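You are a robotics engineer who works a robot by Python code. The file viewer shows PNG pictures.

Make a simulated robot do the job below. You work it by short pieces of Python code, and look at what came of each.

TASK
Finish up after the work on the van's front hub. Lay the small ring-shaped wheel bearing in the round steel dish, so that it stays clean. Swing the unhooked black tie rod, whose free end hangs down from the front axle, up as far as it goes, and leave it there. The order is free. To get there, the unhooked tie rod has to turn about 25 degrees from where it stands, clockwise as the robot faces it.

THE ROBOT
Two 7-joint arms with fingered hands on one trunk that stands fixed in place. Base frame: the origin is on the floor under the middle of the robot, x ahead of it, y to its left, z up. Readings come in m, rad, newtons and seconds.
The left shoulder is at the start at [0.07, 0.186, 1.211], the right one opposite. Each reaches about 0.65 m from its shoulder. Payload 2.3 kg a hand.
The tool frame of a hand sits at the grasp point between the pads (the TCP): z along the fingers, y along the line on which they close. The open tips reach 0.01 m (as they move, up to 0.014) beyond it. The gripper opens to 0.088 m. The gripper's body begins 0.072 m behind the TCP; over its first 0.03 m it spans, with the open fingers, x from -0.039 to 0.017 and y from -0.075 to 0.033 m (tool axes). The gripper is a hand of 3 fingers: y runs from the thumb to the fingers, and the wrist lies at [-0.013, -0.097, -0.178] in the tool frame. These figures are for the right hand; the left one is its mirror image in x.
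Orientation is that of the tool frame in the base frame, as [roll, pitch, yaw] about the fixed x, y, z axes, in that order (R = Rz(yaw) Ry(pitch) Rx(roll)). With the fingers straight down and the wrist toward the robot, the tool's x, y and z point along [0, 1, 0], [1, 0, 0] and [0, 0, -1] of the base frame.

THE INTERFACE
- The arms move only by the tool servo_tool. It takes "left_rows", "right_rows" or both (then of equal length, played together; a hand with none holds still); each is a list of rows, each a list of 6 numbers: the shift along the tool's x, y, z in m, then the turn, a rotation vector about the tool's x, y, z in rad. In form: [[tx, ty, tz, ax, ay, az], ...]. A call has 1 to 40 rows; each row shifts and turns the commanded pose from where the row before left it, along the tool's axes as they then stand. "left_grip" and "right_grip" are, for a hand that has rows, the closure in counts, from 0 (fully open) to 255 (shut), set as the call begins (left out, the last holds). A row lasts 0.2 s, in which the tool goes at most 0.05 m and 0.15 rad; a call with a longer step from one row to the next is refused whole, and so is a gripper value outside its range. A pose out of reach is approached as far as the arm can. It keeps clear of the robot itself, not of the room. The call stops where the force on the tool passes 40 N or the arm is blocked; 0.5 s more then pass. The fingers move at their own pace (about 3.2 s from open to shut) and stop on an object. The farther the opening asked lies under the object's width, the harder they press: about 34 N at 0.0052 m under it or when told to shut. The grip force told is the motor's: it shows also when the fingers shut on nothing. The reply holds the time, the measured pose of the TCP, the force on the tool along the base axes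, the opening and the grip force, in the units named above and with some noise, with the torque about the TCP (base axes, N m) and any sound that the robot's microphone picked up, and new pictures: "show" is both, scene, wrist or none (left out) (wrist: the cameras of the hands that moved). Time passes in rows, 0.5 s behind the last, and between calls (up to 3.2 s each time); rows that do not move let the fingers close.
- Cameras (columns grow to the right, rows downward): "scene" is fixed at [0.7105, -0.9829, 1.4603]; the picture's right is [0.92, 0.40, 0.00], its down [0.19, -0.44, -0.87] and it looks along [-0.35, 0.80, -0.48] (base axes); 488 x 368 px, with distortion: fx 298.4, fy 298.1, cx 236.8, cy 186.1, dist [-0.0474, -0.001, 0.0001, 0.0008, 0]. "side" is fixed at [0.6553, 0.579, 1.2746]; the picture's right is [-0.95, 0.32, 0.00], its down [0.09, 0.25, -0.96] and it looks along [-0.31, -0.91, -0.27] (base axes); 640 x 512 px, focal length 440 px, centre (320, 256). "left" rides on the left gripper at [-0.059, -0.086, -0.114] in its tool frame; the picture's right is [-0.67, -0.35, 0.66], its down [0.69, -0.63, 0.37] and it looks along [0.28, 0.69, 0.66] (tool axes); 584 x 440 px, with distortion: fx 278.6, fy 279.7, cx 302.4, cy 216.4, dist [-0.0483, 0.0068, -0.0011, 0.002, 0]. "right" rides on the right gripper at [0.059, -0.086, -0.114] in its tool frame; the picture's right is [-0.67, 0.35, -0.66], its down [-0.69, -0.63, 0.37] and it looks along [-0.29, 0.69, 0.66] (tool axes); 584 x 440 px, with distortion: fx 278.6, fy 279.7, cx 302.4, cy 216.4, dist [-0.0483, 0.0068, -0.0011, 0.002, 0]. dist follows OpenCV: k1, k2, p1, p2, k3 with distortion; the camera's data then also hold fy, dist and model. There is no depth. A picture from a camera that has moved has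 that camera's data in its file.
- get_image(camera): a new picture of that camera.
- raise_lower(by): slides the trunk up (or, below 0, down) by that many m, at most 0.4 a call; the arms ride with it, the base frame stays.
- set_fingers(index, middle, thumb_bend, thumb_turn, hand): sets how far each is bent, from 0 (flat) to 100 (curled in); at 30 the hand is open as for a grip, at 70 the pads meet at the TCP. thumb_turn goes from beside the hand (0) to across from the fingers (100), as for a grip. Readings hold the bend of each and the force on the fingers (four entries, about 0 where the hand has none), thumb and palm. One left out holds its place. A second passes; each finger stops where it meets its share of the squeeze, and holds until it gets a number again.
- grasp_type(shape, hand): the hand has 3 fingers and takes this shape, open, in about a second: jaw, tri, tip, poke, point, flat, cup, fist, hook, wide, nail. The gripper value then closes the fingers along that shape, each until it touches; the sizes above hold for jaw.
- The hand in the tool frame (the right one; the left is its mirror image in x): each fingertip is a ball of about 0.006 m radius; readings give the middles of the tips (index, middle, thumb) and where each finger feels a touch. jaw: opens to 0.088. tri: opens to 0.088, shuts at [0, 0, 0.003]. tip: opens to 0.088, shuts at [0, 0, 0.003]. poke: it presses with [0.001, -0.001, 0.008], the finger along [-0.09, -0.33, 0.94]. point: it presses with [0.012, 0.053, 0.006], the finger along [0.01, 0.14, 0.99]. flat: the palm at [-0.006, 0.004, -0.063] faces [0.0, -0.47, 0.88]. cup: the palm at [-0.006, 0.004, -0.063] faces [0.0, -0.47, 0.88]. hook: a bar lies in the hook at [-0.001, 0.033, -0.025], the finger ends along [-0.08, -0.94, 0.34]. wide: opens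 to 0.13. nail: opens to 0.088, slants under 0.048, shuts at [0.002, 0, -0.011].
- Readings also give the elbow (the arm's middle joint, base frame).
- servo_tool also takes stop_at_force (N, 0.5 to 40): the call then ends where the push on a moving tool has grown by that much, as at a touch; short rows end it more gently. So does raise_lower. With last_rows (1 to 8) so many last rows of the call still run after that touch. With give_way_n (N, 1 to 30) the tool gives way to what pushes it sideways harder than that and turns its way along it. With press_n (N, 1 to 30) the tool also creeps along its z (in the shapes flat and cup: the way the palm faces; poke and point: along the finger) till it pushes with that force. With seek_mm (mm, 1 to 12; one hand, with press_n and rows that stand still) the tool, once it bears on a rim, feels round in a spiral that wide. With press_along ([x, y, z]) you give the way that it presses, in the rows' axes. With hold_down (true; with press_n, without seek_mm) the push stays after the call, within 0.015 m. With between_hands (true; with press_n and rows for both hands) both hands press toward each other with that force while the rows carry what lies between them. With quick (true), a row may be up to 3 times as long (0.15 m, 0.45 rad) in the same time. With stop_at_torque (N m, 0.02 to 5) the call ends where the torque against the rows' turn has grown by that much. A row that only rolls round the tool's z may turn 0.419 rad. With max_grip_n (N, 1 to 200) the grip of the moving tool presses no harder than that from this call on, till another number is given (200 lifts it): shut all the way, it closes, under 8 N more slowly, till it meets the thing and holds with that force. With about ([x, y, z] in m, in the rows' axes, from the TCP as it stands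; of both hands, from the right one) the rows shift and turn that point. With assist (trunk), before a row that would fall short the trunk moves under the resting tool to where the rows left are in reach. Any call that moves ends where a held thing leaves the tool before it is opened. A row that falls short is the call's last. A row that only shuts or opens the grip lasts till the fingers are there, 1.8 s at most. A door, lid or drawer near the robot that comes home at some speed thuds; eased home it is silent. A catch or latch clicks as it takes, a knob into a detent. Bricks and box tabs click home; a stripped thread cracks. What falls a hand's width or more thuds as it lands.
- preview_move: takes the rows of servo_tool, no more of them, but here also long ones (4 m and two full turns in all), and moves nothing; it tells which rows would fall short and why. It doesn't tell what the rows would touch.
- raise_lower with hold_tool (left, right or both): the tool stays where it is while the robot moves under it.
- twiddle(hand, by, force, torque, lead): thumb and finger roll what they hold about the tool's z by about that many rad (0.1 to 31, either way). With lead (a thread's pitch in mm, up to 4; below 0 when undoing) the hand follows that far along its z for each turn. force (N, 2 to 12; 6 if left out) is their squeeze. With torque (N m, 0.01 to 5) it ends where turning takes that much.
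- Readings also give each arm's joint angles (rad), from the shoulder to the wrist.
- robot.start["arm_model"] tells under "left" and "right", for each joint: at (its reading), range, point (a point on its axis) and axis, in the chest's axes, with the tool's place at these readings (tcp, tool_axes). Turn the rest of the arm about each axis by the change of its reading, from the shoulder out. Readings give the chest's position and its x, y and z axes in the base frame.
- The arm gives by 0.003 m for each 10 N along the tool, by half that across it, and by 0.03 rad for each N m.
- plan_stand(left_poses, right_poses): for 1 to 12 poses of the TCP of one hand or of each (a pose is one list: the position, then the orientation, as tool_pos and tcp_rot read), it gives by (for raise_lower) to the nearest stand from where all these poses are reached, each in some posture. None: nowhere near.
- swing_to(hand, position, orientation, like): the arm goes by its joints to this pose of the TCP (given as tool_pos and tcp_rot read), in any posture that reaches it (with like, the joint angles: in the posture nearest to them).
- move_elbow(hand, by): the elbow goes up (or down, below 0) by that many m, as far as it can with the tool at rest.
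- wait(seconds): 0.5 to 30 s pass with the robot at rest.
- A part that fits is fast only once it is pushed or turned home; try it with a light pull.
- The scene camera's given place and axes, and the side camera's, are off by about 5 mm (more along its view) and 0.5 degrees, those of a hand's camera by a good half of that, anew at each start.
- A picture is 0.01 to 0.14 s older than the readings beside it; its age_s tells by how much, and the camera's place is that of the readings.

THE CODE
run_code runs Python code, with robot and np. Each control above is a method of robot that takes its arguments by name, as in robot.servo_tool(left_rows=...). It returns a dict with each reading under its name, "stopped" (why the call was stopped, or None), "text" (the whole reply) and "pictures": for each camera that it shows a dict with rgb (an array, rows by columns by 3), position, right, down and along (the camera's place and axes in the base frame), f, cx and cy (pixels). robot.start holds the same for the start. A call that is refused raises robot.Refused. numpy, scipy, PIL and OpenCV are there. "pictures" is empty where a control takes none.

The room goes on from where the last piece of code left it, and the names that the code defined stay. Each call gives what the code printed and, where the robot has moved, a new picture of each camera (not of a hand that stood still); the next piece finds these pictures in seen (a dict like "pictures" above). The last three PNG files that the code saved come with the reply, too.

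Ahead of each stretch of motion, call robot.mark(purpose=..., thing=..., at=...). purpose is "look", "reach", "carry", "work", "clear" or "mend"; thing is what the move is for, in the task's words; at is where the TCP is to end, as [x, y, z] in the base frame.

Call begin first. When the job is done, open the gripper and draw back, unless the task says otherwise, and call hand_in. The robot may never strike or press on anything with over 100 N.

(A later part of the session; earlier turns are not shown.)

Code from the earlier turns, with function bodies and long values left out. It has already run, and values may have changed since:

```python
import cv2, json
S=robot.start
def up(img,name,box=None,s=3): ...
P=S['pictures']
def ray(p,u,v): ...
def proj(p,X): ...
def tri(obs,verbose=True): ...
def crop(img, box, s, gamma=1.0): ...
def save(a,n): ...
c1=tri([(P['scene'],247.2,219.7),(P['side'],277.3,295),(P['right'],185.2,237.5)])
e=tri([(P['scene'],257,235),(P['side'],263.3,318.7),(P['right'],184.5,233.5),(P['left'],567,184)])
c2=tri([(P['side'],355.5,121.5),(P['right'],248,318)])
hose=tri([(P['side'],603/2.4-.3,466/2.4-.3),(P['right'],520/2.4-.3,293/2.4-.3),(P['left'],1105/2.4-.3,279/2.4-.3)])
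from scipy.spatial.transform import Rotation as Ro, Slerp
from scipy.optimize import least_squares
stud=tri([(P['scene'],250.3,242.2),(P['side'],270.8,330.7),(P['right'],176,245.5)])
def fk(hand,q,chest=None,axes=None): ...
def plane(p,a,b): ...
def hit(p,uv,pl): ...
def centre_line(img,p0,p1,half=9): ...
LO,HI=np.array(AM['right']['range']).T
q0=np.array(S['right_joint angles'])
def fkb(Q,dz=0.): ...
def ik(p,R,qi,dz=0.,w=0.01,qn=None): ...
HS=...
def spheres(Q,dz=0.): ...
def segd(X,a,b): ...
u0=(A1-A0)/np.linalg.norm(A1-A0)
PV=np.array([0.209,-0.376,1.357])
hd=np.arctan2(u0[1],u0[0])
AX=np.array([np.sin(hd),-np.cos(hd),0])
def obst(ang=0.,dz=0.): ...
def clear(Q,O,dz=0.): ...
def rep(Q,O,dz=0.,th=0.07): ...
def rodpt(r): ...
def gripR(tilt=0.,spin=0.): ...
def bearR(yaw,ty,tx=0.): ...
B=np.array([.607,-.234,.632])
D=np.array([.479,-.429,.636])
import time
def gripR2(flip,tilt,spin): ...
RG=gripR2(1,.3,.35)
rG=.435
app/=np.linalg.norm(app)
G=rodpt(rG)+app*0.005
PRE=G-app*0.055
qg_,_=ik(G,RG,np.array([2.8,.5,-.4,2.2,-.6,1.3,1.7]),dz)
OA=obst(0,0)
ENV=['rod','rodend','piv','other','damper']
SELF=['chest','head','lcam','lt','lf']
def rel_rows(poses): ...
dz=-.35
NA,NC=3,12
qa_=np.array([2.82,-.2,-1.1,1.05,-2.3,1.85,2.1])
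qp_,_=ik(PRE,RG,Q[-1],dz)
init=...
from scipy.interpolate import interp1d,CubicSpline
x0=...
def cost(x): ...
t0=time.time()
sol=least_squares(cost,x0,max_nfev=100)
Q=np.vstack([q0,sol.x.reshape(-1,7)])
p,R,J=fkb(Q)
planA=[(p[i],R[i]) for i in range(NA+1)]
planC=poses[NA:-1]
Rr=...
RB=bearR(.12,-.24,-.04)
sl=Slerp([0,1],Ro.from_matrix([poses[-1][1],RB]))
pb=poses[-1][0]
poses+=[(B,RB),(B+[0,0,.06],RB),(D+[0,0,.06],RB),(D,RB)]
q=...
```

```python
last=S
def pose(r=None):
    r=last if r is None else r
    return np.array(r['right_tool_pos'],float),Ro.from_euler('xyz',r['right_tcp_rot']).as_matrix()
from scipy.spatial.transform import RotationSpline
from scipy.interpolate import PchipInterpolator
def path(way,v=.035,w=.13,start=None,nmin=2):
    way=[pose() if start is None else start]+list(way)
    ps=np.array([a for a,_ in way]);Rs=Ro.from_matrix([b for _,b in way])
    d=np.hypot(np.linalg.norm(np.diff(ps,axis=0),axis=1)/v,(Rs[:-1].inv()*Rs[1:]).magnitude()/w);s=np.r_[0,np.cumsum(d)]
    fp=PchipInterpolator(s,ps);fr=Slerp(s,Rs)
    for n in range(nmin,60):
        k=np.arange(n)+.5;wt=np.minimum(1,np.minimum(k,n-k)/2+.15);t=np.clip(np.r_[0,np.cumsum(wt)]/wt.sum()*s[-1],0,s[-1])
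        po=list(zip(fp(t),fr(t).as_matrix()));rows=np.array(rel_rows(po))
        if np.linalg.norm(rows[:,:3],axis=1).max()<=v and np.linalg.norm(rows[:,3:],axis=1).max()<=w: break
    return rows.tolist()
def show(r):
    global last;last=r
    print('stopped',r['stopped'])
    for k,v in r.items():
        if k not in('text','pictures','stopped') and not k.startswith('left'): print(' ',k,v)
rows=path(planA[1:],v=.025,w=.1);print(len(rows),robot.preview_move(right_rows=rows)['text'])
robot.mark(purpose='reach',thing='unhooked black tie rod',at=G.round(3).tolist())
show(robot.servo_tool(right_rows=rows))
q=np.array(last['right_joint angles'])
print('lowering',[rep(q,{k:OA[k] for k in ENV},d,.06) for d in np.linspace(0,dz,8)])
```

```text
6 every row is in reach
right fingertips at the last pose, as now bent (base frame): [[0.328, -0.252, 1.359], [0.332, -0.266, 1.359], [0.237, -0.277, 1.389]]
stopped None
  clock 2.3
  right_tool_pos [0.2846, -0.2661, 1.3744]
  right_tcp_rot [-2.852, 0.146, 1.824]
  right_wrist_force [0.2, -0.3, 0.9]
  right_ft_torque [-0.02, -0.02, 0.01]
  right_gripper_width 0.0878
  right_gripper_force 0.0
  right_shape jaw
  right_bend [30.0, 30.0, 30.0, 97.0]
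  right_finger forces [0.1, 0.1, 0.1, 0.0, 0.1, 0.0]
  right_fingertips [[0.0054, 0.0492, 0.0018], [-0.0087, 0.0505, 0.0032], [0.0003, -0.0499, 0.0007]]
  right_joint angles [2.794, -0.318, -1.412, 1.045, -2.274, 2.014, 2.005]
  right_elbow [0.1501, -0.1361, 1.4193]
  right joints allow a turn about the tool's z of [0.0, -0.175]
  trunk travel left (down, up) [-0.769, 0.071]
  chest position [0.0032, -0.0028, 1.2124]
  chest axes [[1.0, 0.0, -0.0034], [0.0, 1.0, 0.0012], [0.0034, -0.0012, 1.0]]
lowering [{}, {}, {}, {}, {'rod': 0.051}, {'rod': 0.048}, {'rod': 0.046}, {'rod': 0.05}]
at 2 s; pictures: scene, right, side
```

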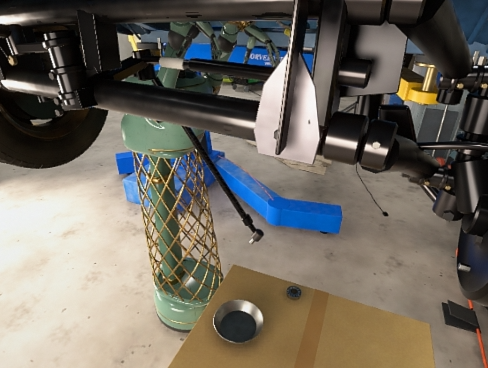

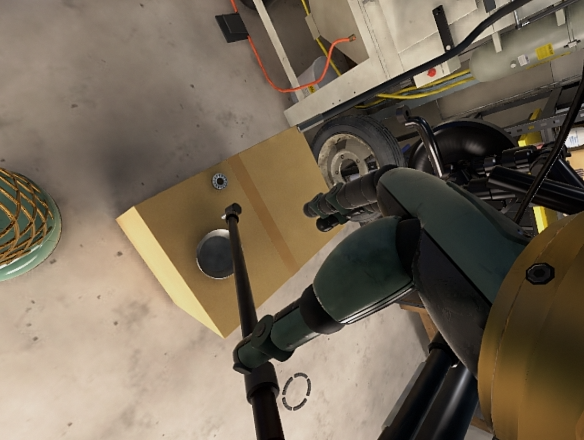

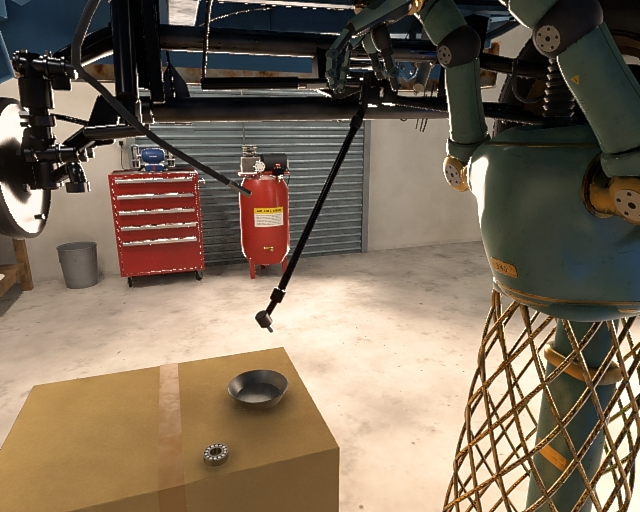

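```python
V1=dict(seen)
show(robot.raise_lower(by=-0.35));print(last['left_tool_pos'],last['left_wrist_force'])
```

```text
stopped None
  clock 7.1
  right_tool_pos [0.2836, -0.2661, 1.0255]
  right_tcp_rot [-2.852, 0.146, 1.824]
  right_wrist_force [0.6, -0.3, 0.4]
  right_ft_torque [0.0, 0.01, -0.01]
  right_gripper_width 0.0878
  right_gripper_force 0.1
  right_shape jaw
  right_bend [30.0, 30.0, 30.0, 97.0]
  right_finger forces [0.0, 0.0, 0.0, 0.0, 0.0, 0.0]
  right_fingertips [[0.0054, 0.0492, 0.0018], [-0.0087, 0.0505, 0.0032], [0.0003, -0.0499, 0.0007]]
  right_joint angles [2.796, -0.316, -1.405, 1.047, -2.278, 2.011, 2.007]
  right_elbow [0.1467, -0.1376, 1.0714]
  trunk travel left (down, up) [-0.419, 0.421]
  chest position [0.0019, -0.0022, 0.8621]
  chest axes [[1.0, 0.0, -0.0033], [0.0, 1.0, 0.0014], [0.0033, -0.0014, 1.0]]
[0.3781, -0.0354, 0.9961] [-0.4, 0.2, 0.6]
at 7 s; pictures: scene, right, left, side
```

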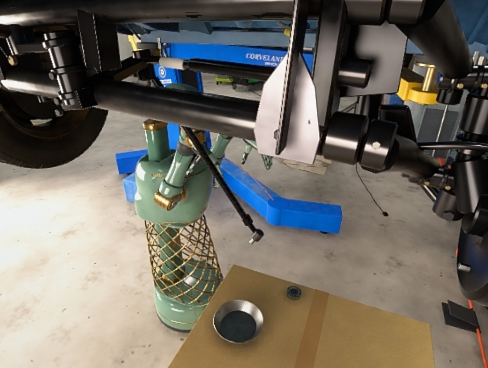

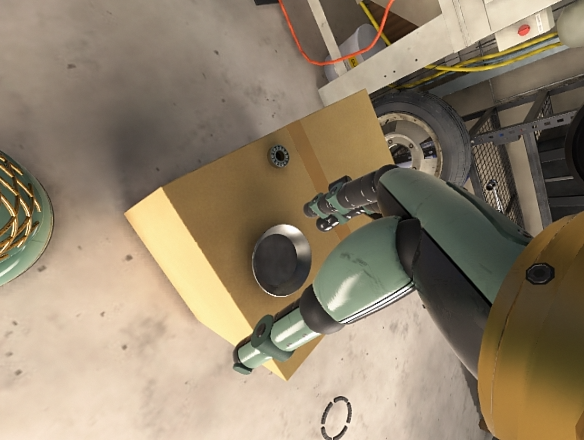

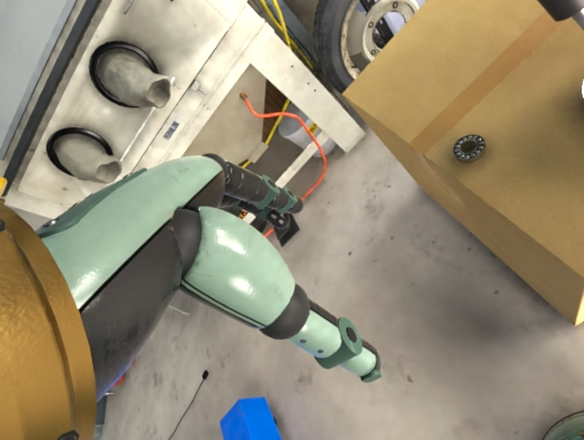

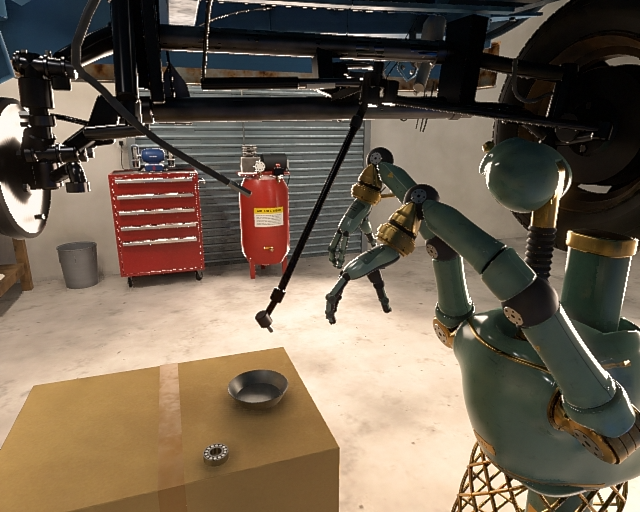

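```python
V2=dict(seen)
rows=path(planC[1:],v=.03,w=.14);t=robot.preview_move(right_rows=rows)['text'];print(len(rows),t)
if t.startswith('every row'):
    show(robot.servo_tool(right_rows=rows))
```

```text
18 every row is in reach
right fingertips at the last pose, as now bent (base frame): [[0.418, -0.379, 0.975], [0.423, -0.38, 0.962], [0.365, -0.299, 0.953]]
stopped None
  clock 11.6
  right_tool_pos [0.3913, -0.3393, 0.9618]
  right_tcp_rot [0.762, -1.313, 2.982]
  right_wrist_force [-0.3, -0.5, -0.4]
  right_ft_torque [-0.03, 0.02, -0.03]
  right_gripper_width 0.0878
  right_gripper_force 0.1
  right_shape jaw
  right_bend [30.0, 30.0, 30.0, 97.0]
  right_finger forces [0.0, 0.0, 0.0, 0.0, 0.1, 0.0]
  right_fingertips [[0.0054, 0.0492, 0.0018], [-0.0087, 0.0505, 0.0032], [0.0003, -0.0499, 0.0007]]
  right_joint angles [2.777, 0.119, -1.004, 2.32, -0.784, 1.67, 2.1]
  right_elbow [0.1622, -0.232, 1.0682]
  right joints allow a turn about the tool's z of [0.698, -5.411]
  trunk travel left (down, up) [-0.419, 0.421]
  chest position [0.0037, -0.0025, 0.8619]
  chest axes [[1.0, 0.0, -0.0034], [0.0, 1.0, 0.0025], [0.0034, -0.0025, 1.0]]
at 12 s; pictures: scene, right, side
```

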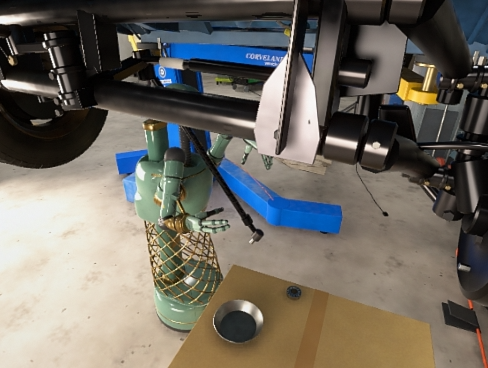

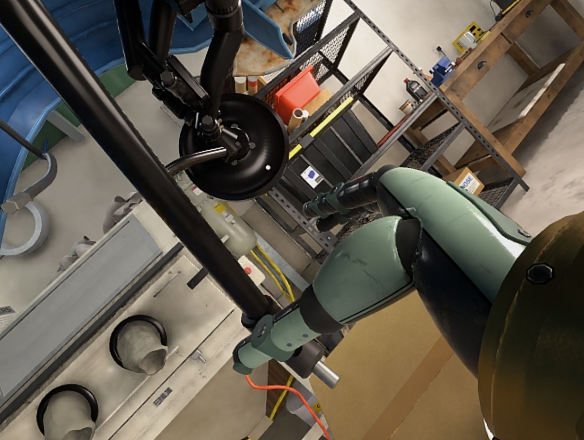

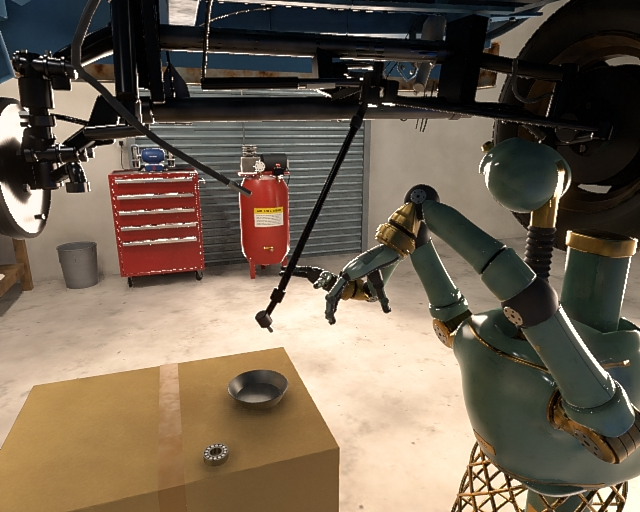

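```python
V3=dict(seen)
def overlay(p,pts,box,s,gamma=.6,col=(255,0,0)):
    a=crop(p['rgb'],box,s,gamma)
    for u,v in proj(p,pts): cv2.circle(a,(int((u-box[0]+.5)*s),int((v-box[1]+.5)*s)),3,col,-1)
    return a
def tips(r=None):
    r=last if r is None else r
    pp,RR=pose(r);return np.array(r['right_fingertips'])@RR.T+pp
pts=np.vstack([[rodpt(r) for r in np.arange(0,.5,.02)],[e,stud,PV],tips()])
save(overlay(V3['right'],pts[12:],(0,0,400,440),3),'a.png')
save(np.hstack([overlay(V3['side'],pts,(240,220,360,340),6),overlay(V3['scene'],pts,(160,150,280,270),6)]),'b.png')
save(overlay(V1['right'],pts,(180,160,340,440),4),'c.png')
```

```text
at 12 s; pictures: a.png, b.png, c.png
```

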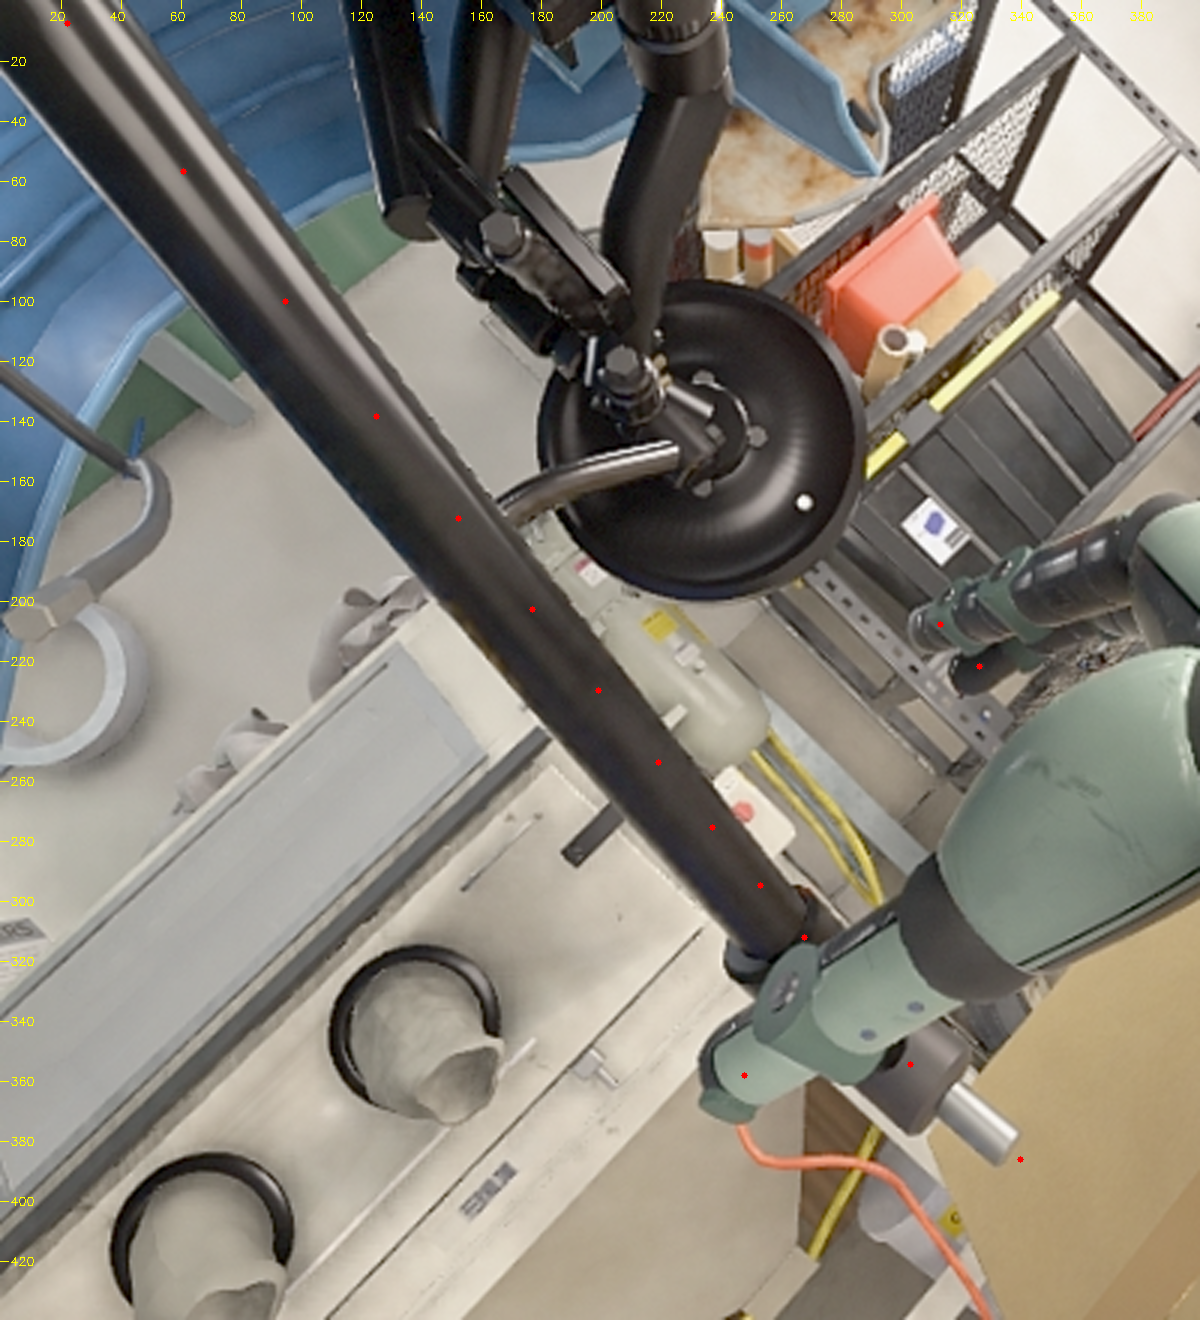

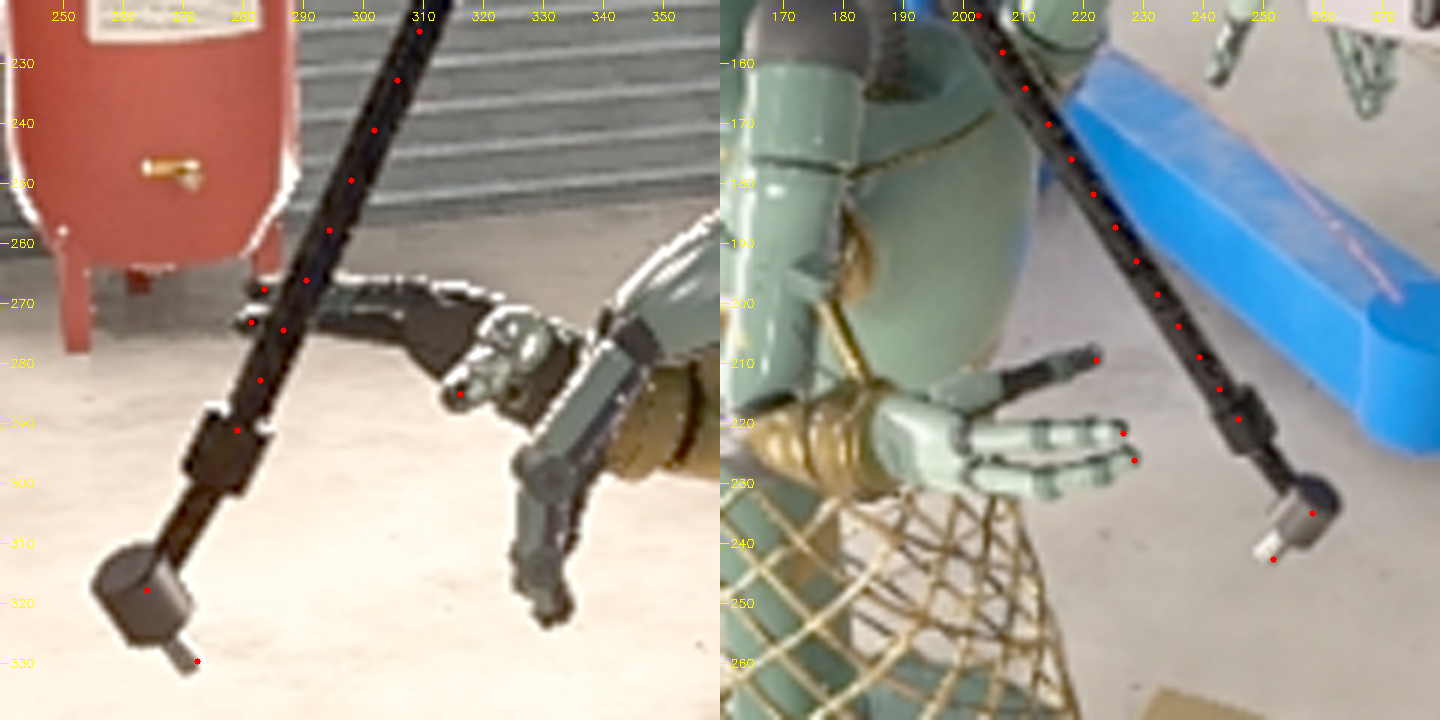

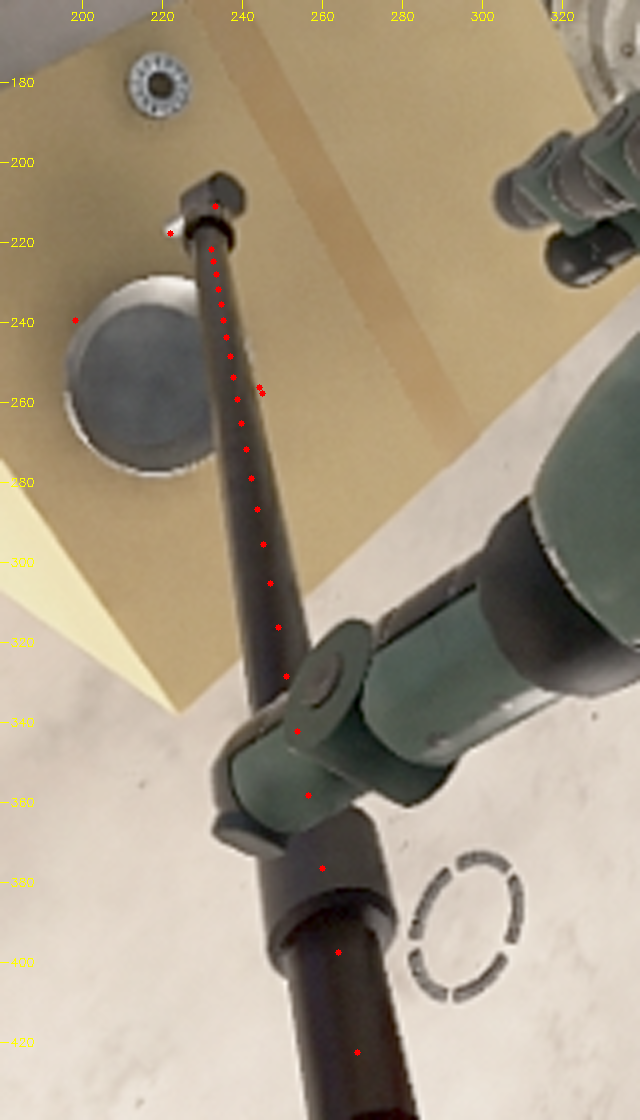

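```python
G2=rodpt(rG)+app*0.004+[0,.0025,0]
rows=path([(G2,RG)],v=.022,w=.1);print(len(rows))
show(robot.servo_tool(right_rows=rows+[[0]*6]*10,right_grip=255))
```

```text
4
stopped None
  clock 14.9
  right_tool_pos [0.4294, -0.3033, 0.9889]
  right_tcp_rot [0.722, -1.31, 3.017]
  right_wrist_force [1.6, 7.4, 2.2]
  right_mean force [0.31, 0.58, 0.22]
  right_ft_torque [0.05, 0.02, -0.07]
  right_gripper_width 0.0097
  right_gripper_force 34.2
  right_shape jaw
  right_bend [73.0, 73.0, 65.0, 100.0]
  right_finger forces [3.9, 3.4, 0.1, 0.0, 1.4, 0.0]
  right_fingertips [[0.0039, 0.0015, -0.0005], [-0.0116, 0.0022, -0.0011], [0.0001, -0.004, -0.0009]]
  right_touch [[0.0051, 0.0086, -0.0162], [-0.0118, 0.0029, -0.0059], [-0.0008, -0.0092, -0.0175]]
  right_joint angles [2.71, -0.129, -0.911, 2.29, -0.557, 1.553, 2.279]
  right_elbow [0.1791, -0.1752, 1.0626]
  right joints allow a turn about the tool's z of [0.524, -5.411]
  trunk travel left (down, up) [-0.419, 0.421]
  chest position [0.004, 0.0014, 0.8636]
  chest axes [[1.0, 0.0018, -0.0044], [-0.0018, 1.0, -0.0023], [0.0044, 0.0023, 1.0]]
at 15 s; pictures: scene, right, left, side
```

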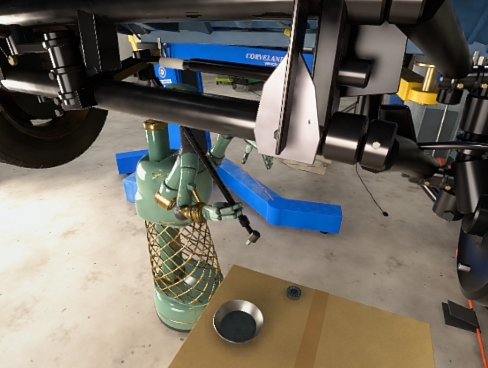

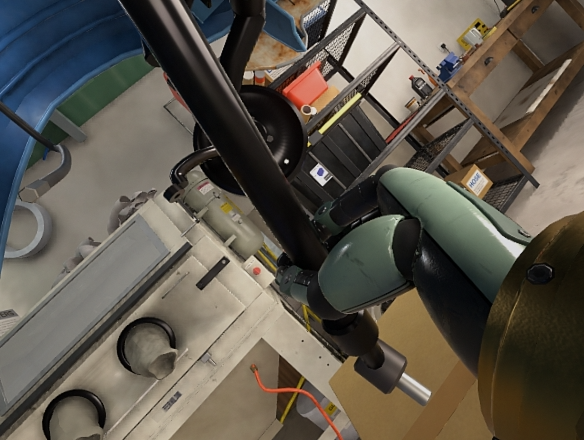

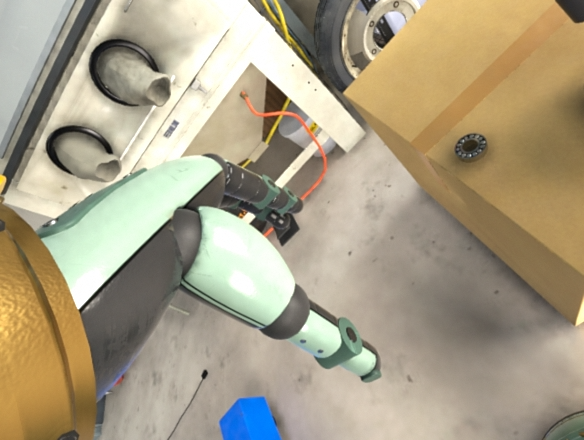

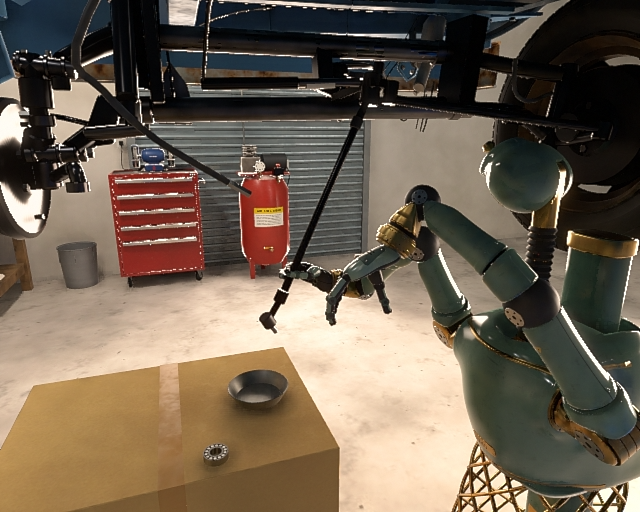

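```python
V4=dict(seen)
def arc(angs,start=None):
    p0,R0=pose() if start is None else start
    return [(PV+Ro.from_rotvec(AX*a).apply(p0-PV),Ro.from_rotvec(AX*a).as_matrix()@R0) for a in np.radians(angs)]
pg0=pose()
angs=np.r_[0,np.cumsum([.6,1.2]+[1.5]*11+[1.1,.6])];print(angs[-1])
rows=rel_rows(arc(angs));print(robot.preview_move(right_rows=rel_rows(arc([0,10,20,32])))['text'])
robot.mark(purpose='work',thing='unhooked black tie rod',at=arc([26])[0][0].round(3).tolist())
print('expect',arc([20])[0][0])
show(robot.servo_tool(right_rows=rows,give_way_n=5))
```

```text
20.000000000000004
every row is in reach
right fingertips at the last pose, as now bent (base frame): [[0.579, -0.27, 1.169], [0.59, -0.27, 1.157], [0.58, -0.266, 1.163]]
expect [ 0.5372 -0.2734  1.0904]
stopped stopped in row 5 (right hand): the held thing left the tool; the commanded pose is now the measured one
  clock 16.2
  right_tool_pos [0.4463, -0.2953, 0.9996]
  right_tcp_rot [0.765, -1.261, 3.011]
  right_wrist_force [0.6, 6.6, 1.8]
  right_ft_torque [0.06, 0.05, -0.24]
  right_gripper_width 0.0001
  right_gripper_force 33.4
  right_shape jaw
  right_bend [73.0, 72.0, 69.0, 100.0]
  right_finger forces [0.0, 0.1, 0.0, 0.1, 6.7, 0.1]
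  right_fingertips [[0.0043, -0.0054, -0.0001], [-0.0092, -0.0001, -0.0001], [-0.0023, -0.0002, -0.0021]]
  right_touch [None, None, [-0.0014, -0.0145, -0.0364]]
  right_joint angles [2.69, -0.122, -0.846, 2.197, -0.503, 1.532, 2.272]
  right_elbow [0.1831, -0.173, 1.0621]
  right joints allow a turn about the tool's z of [0.524, -0.698]
  trunk travel left (down, up) [-0.42, 0.42]
  chest position [0.0024, 0.001, 0.8623]
  chest axes [[1.0, 0.0, -0.0035], [0.0, 1.0, -0.0016], [0.0035, 0.0016, 1.0]]
  stopped in row 5 (right hand) the held thing left the tool; the commanded pose is now the measured one
at 16 s; pictures: scene, right, side
```

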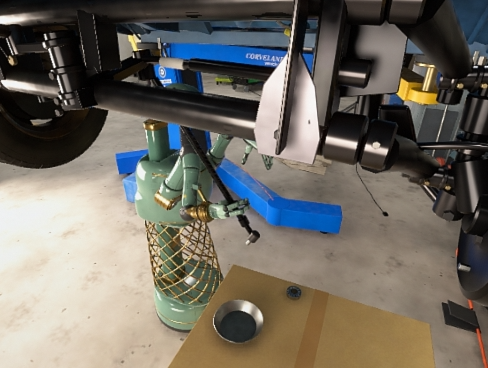

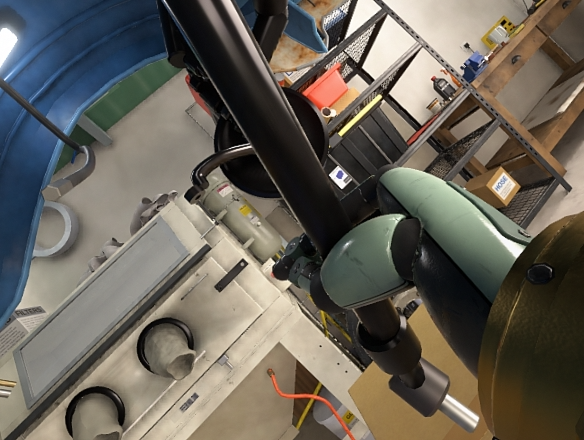

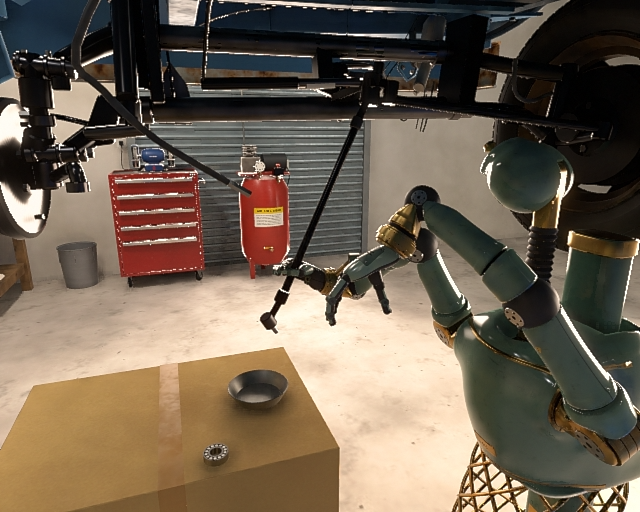

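```python
V5=dict(seen)
pp,RR=pose();rc=pp+RR@np.array([-.001,-.006,-.036]);print('rod centre',rc,'off plane',(rc-PV)@AX,'elev',np.degrees(np.arcsin((rc-PV)[2]/np.linalg.norm(rc-PV))), 'AX in tool',RR.T@AX)
angs=np.r_[0,np.cumsum([.6,1.0,1.2]+[1.5]*11+[1.1,.6])];print(angs[-1])
po=arc(angs);po=[(a-AX*0.008*min(1,an/2.8),b) for (a,b),an in zip(po,angs)]
q=np.array(last['right_joint angles'])
for a,b in arc([10,21,28,32]):
    q,er=ik(a-AX*.008,b,q,dz);print(a.round(3),q.round(2),round(er,4),rep(q,{k:v for k,v in obst(0,dz).items() if k[:3]!='rod'},dz))
print(robot.preview_move(right_rows=rel_rows(arc([0,10,20,32])))['text'])
print('expect',po[-1][0],Ro.from_matrix(po[-1][1]).as_euler('xyz'))
show(robot.servo_tool(right_rows=rel_rows(po),give_way_n=8))
```

```text
rod centre [ 0.4155 -0.312   0.9895] off plane -0.0064134491298294995 elev -59.53942162049009 AX in tool [-0.1191  0.9217 -0.3691]
21.000000000000004
[ 0.502 -0.28   1.048] [ 2.61 -0.16 -0.67  1.9  -0.22  1.35  2.27] 0.0001 {'chest': 0.064, 'lcam': 0.059}
[ 0.554 -0.265  1.113] [ 2.48 -0.12 -0.58  1.43  0.    1.12  2.21] 0.0001 {'hose': 0.062, 'chest': 0.069, 'lcam': 0.058}
[ 0.58  -0.258  1.159] [ 2.35 -0.05 -0.55  0.99  0.13  0.92  2.12] 0.0002 {'hose': 0.031}
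[ 0.592 -0.255  1.187] [ 2.19  0.04 -0.52  0.55  0.23  0.73  2.01] 0.0004 {'hose': 0.018}
every row is in reach
right fingertips at the last pose, as now bent (base frame): [[0.584, -0.253, 1.188], [0.596, -0.257, 1.181], [0.59, -0.258, 1.184]]
expect [ 0.5516 -0.2578  1.113 ] [ 0.5353 -0.9085 -3.0657]
stopped None
  clock 19.9
  right_tool_pos [0.5474, -0.2566, 1.1131]
  right_tcp_rot [0.495, -0.9, -3.055]
  right_wrist_force [-6.6, 4.6, -7.0]
  right_ft_torque [0.31, -0.21, -0.37]
  right_gripper_width 0.0001
  right_gripper_force 2.6
  right_shape jaw
  right_bend [71.0, 71.0, 68.0, 100.0]
  right_finger forces [0.0, 0.1, 0.0, 0.0, 11.4, 3.6]
  right_fingertips [[0.0055, -0.0002, 0.0026], [-0.0085, 0.0034, 0.0036], [-0.0022, -0.0056, 0.0005]]
  right_touch [None, None, [0.0072, -0.0139, -0.0634]]
  right_joint angles [2.531, -0.136, -0.548, 1.503, 0.035, 1.14, 2.169]
  right_elbow [0.2173, -0.1647, 1.0392]
  right joints allow a turn about the tool's z of [0.873, -1.047]
  trunk travel left (down, up) [-0.42, 0.42]
  chest position [0.0025, -0.0002, 0.8606]
  chest axes [[1.0, 0.0002, -0.0037], [-0.0002, 1.0, 0.0002], [0.0037, -0.0002, 1.0]]
at 20 s; pictures: scene, right, side
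```

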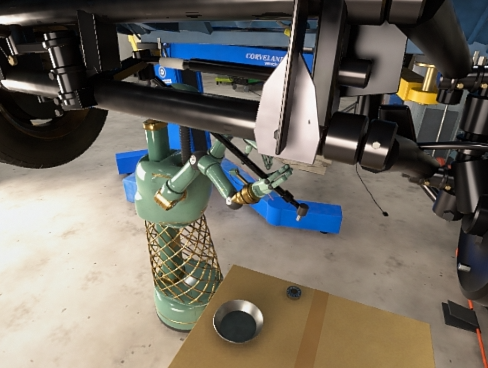

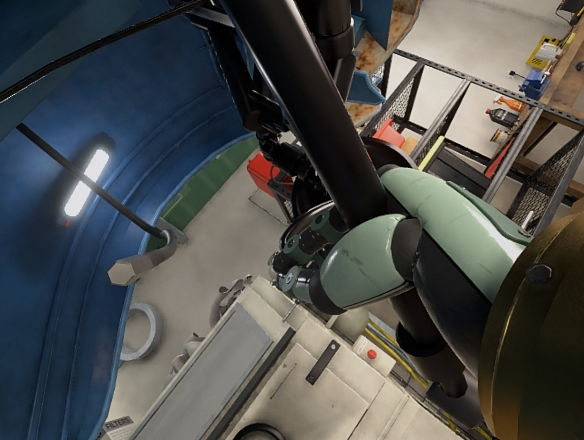

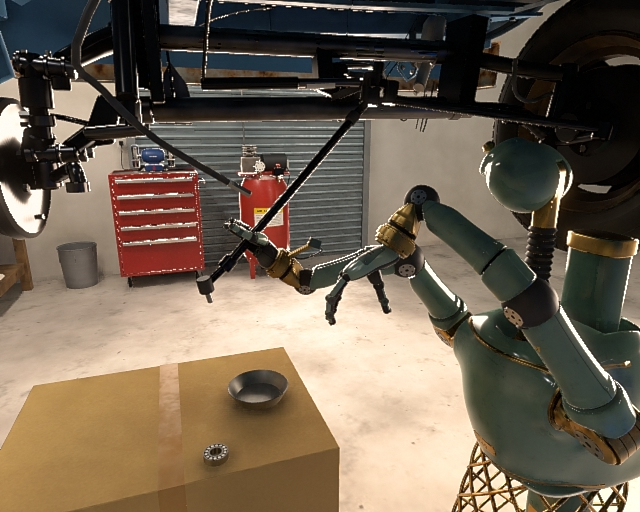

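```python
V6=dict(seen)
def rodpts(a):
    Rr=Ro.from_rotvec(AX*np.radians(a));return PV+Rr.apply(np.array([e,stud,c1,c2])-PV)
pts=np.vstack([rodpts(a)[:1] for a in range(10,32,2)]+[tips(),[hose]])
save(np.hstack([overlay(V6['side'],pts,(170,175,310,315),5),overlay(V6['scene'],pts,(200,110,340,250),5)]),'a.png')
a=crop(V6['side']['rgb'],(185,250,245,310),10,0.6); b=crop(V6['scene']['rgb'],(265,175,325,235),10,0.6);save(np.hstack([a,b]),'b.png')
save(overlay(V6['right'],[hose,[.5515,-.202,1.2],[.63,-.202,1.263]],(0,100,400,440),3),'c.png')
```

```text
at 20 s; pictures: a.png, b.png, c.png
```

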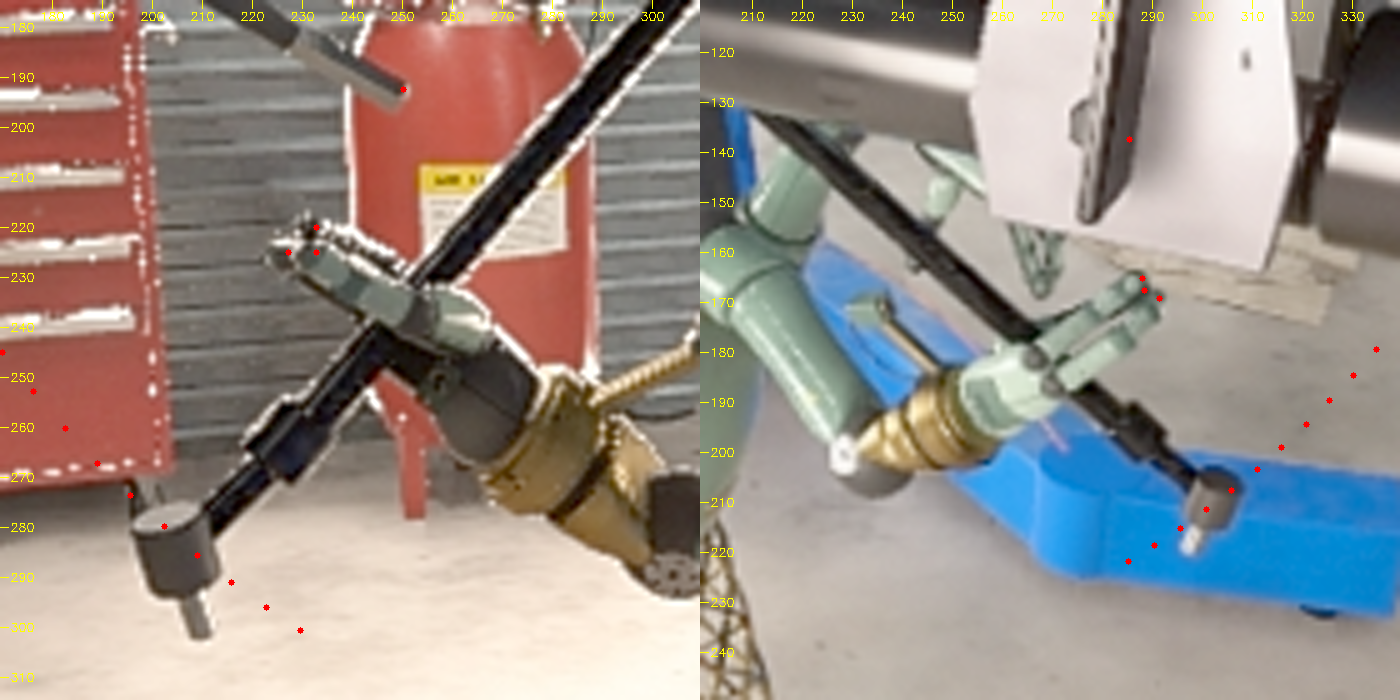

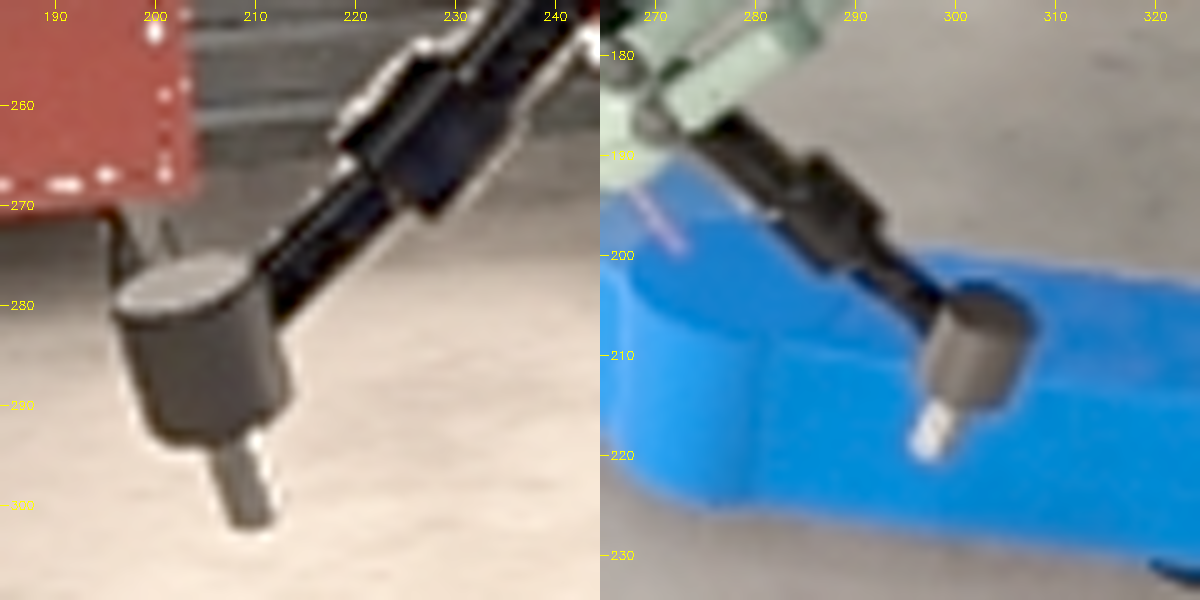

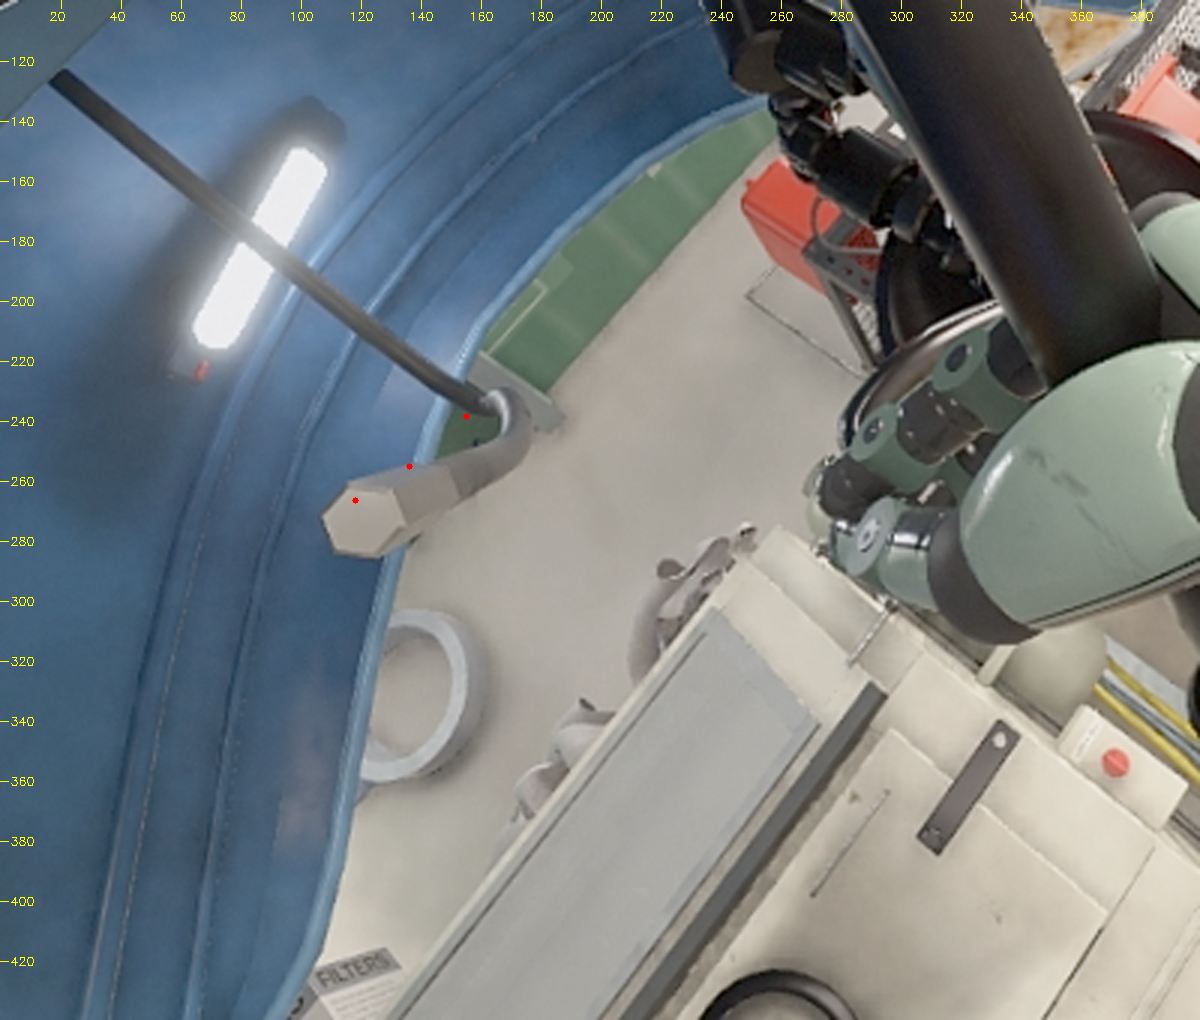

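```python
def angle(sc,sd):
    X=tri([(P['scene'],*sc),(P['side'],*sd)]);X0=tri([(P['scene'],257,235),(P['side'],263.3,318.7)],False)
    d=X-X0;print('turned',np.degrees(2*np.arcsin(np.linalg.norm(d)/2/np.linalg.norm(X0-PV))),'heading',np.degrees(np.arctan2(d[1],d[0])),'radius',np.linalg.norm(X-PV),np.linalg.norm(X0-PV));return X
angle((302,209),(204.5,284.5));print(np.degrees(hd))
HS_open=HS.copy()
HS_half=HS.copy();HS_half[:5,1]=[.025,.025,-.025,.036,.042];HS_half[6,1]=-.032
HS=HS_half
pp,RR=pose();rc=pp+RR@np.array([.007,-.006,-.058]);ur=(rc-PV)/np.linalg.norm(rc-PV)
def push_pose(a,spin,lat):
    Rs=Ro.from_rotvec(-ur*spin);p1=rc+Rs.apply(pp-rc)-AX*lat;return arc([a],(p1,Rs.as_matrix()@RR))[0]
for sp in(0,-.2):
  q=np.array(last['right_joint angles'])
  for an in(4,8.5,11,13.5):
    a,b=push_pose(an,sp*min(1,an/8),.003+.0003*an);q,er=ik(a,b,q,dz);print(sp,an,a.round(3),q.round(2),round(er,4),rep(q,{k:v for k,v in obst(0,dz).items() if k[:3]!='rod'},dz),clear(q,obst(0,dz),dz)['hose'].argmin())
  print(robot.preview_move(right_rows=rel_rows([(pp,RR)]+[push_pose(an,sp*min(1,an/8),.003+.0003*an) for an in(4,8.5,11,13.5)]))['text'])
```

```text
[ 0.6024 -0.2623  0.9945] [[1.2, 0.5], [1.8, -0.6]]
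turned 17.071953892157243 heading 17.08664234156603 radius 0.5468839569164687 0.5461320357962688
15.51365224678179
0 4 [ 0.562 -0.248  1.139] [ 2.45 -0.12 -0.53  1.26  0.12  1.03  2.12] 0.0001 {'hose': 0.042, 'chest': 0.069, 'lcam': 0.058} 2
0 8.5 [ 0.577 -0.243  1.169] [ 2.35 -0.07 -0.51  0.95  0.21  0.9   2.03] 0.0001 {'hose': 0.027, 'lcam': 0.07} 2
0 11 [ 0.584 -0.24   1.186] [ 2.26 -0.02 -0.5   0.71  0.28  0.79  1.96] 0.0002 {'hose': 0.018} 2
0 13.5 [ 0.591 -0.237  1.203] [ 2.08  0.08 -0.44  0.22  0.39  0.57  1.78] 0.0137 {'hose': 0.007} 2
every row is in reach
right fingertips at the last pose, as now bent (base frame): [[0.589, -0.237, 1.209], [0.601, -0.238, 1.201], [0.591, -0.232, 1.201]]
-0.2 4 [ 0.564 -0.253  1.139] [ 2.47 -0.15 -0.5   1.28  0.24  0.95  2.05] 0.0001 {'hose': 0.044, 'chest': 0.066, 'lcam': 0.054} 2
-0.2 8.5 [ 0.581 -0.253  1.17 ] [ 2.39 -0.13 -0.47  0.97  0.51  0.77  1.82] 0.0002 {'hose': 0.031, 'chest': 0.068, 'lcam': 0.059} 2
-0.2 11 [ 0.588 -0.25   1.187] [ 2.3  -0.09 -0.46  0.73  0.61  0.69  1.7 ] 0.0002 {'hose': 0.022} 2
-0.2 13.5 [ 0.595 -0.248  1.205] [ 2.11  0.02 -0.35  0.23  0.79  0.54  1.36] 0.0088 {'hose': 0.012} 2
every row is in reach
right fingertips at the last pose, as now bent (base frame): [[0.593, -0.248, 1.21], [0.604, -0.249, 1.202], [0.595, -0.242, 1.203]]
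at 20 s; pictures: scene, side
```

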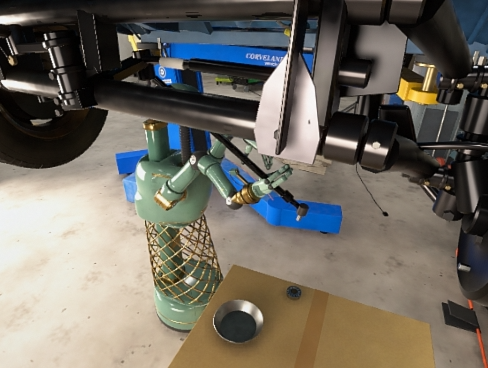

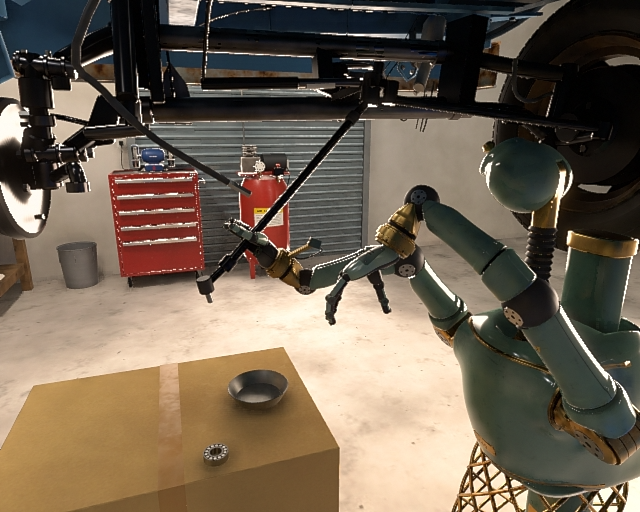

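```python
def push_pose(an):
    Rs=Ro.from_rotvec(-ur*(-.2*min(1,an/8)));Rh=Ro.from_rotvec(AX*np.radians(an)*.4)*Rs
    c=PV+Ro.from_rotvec(AX*np.radians(an)).apply(rc-PV)-AX*.0004*an
    return c+Rh.apply(pp-rc),Rh.as_matrix()@RR
po=[push_pose(a) for a in np.linspace(0,11.4,20)];rows=rel_rows(po)
print(robot.preview_move(right_rows=rows)['text']);print([a.round(3).tolist() for a,_ in po[::3]])
robot.mark(purpose='work',thing='unhooked black tie rod',at=push_pose(8.5)[0].round(3).tolist())
show(robot.servo_tool(right_rows=rows,stop_at_force=10))
```

```text
every row is in reach
right fingertips at the last pose, as now bent (base frame): [[0.593, -0.25, 1.19], [0.603, -0.252, 1.18], [0.594, -0.245, 1.183]]
[[0.547, -0.257, 1.113], [0.556, -0.256, 1.124], [0.564, -0.256, 1.135], [0.572, -0.255, 1.146], [0.579, -0.255, 1.157], [0.586, -0.254, 1.169], [0.592, -0.251, 1.18]]
stopped stopped in row 14 (right hand): the force on the tool changed by as much as was asked; the commanded pose now lies on the row's line, as far along as the tool got
  clock 23.3
  right_tool_pos [0.5793, -0.2587, 1.1535]
  right_tcp_rot [0.258, -0.875, -2.986]
  right_wrist_force [-3.4, -0.8, -4.5]
  right_ft_torque [0.07, -0.12, 0.0]
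  right_gripper_width 0.0001
  right_gripper_force 3.0
  right_shape jaw
  right_bend [71.0, 71.0, 68.0, 100.0]
  right_finger forces [0.0, 0.0, 0.1, 0.0, 3.4, 5.6]
  right_fingertips [[0.0055, -0.0002, 0.0026], [-0.0085, 0.0034, 0.0036], [-0.002, -0.0057, 0.0009]]
  right_touch [None, None, [0.007, -0.0123, -0.0629]]
  right_joint angles [2.475, -0.171, -0.508, 1.169, 0.372, 0.775, 1.953]
  right_elbow [0.2268, -0.1606, 1.0295]
  right joints allow a turn about the tool's z of [1.745, -0.873]
  trunk travel left (down, up) [-0.419, 0.421]
  chest position [0.0032, -0.0017, 0.8621]
  chest axes [[1.0, 0.0, -0.004], [0.0, 1.0, 0.0027], [0.004, -0.0027, 1.0]]
  stopped in row 14 (right hand) the force on the tool changed by as much as was asked; the commanded pose now lies on the row's line, as far along as the tool got
at 23 s; pictures: scene, right, side
```

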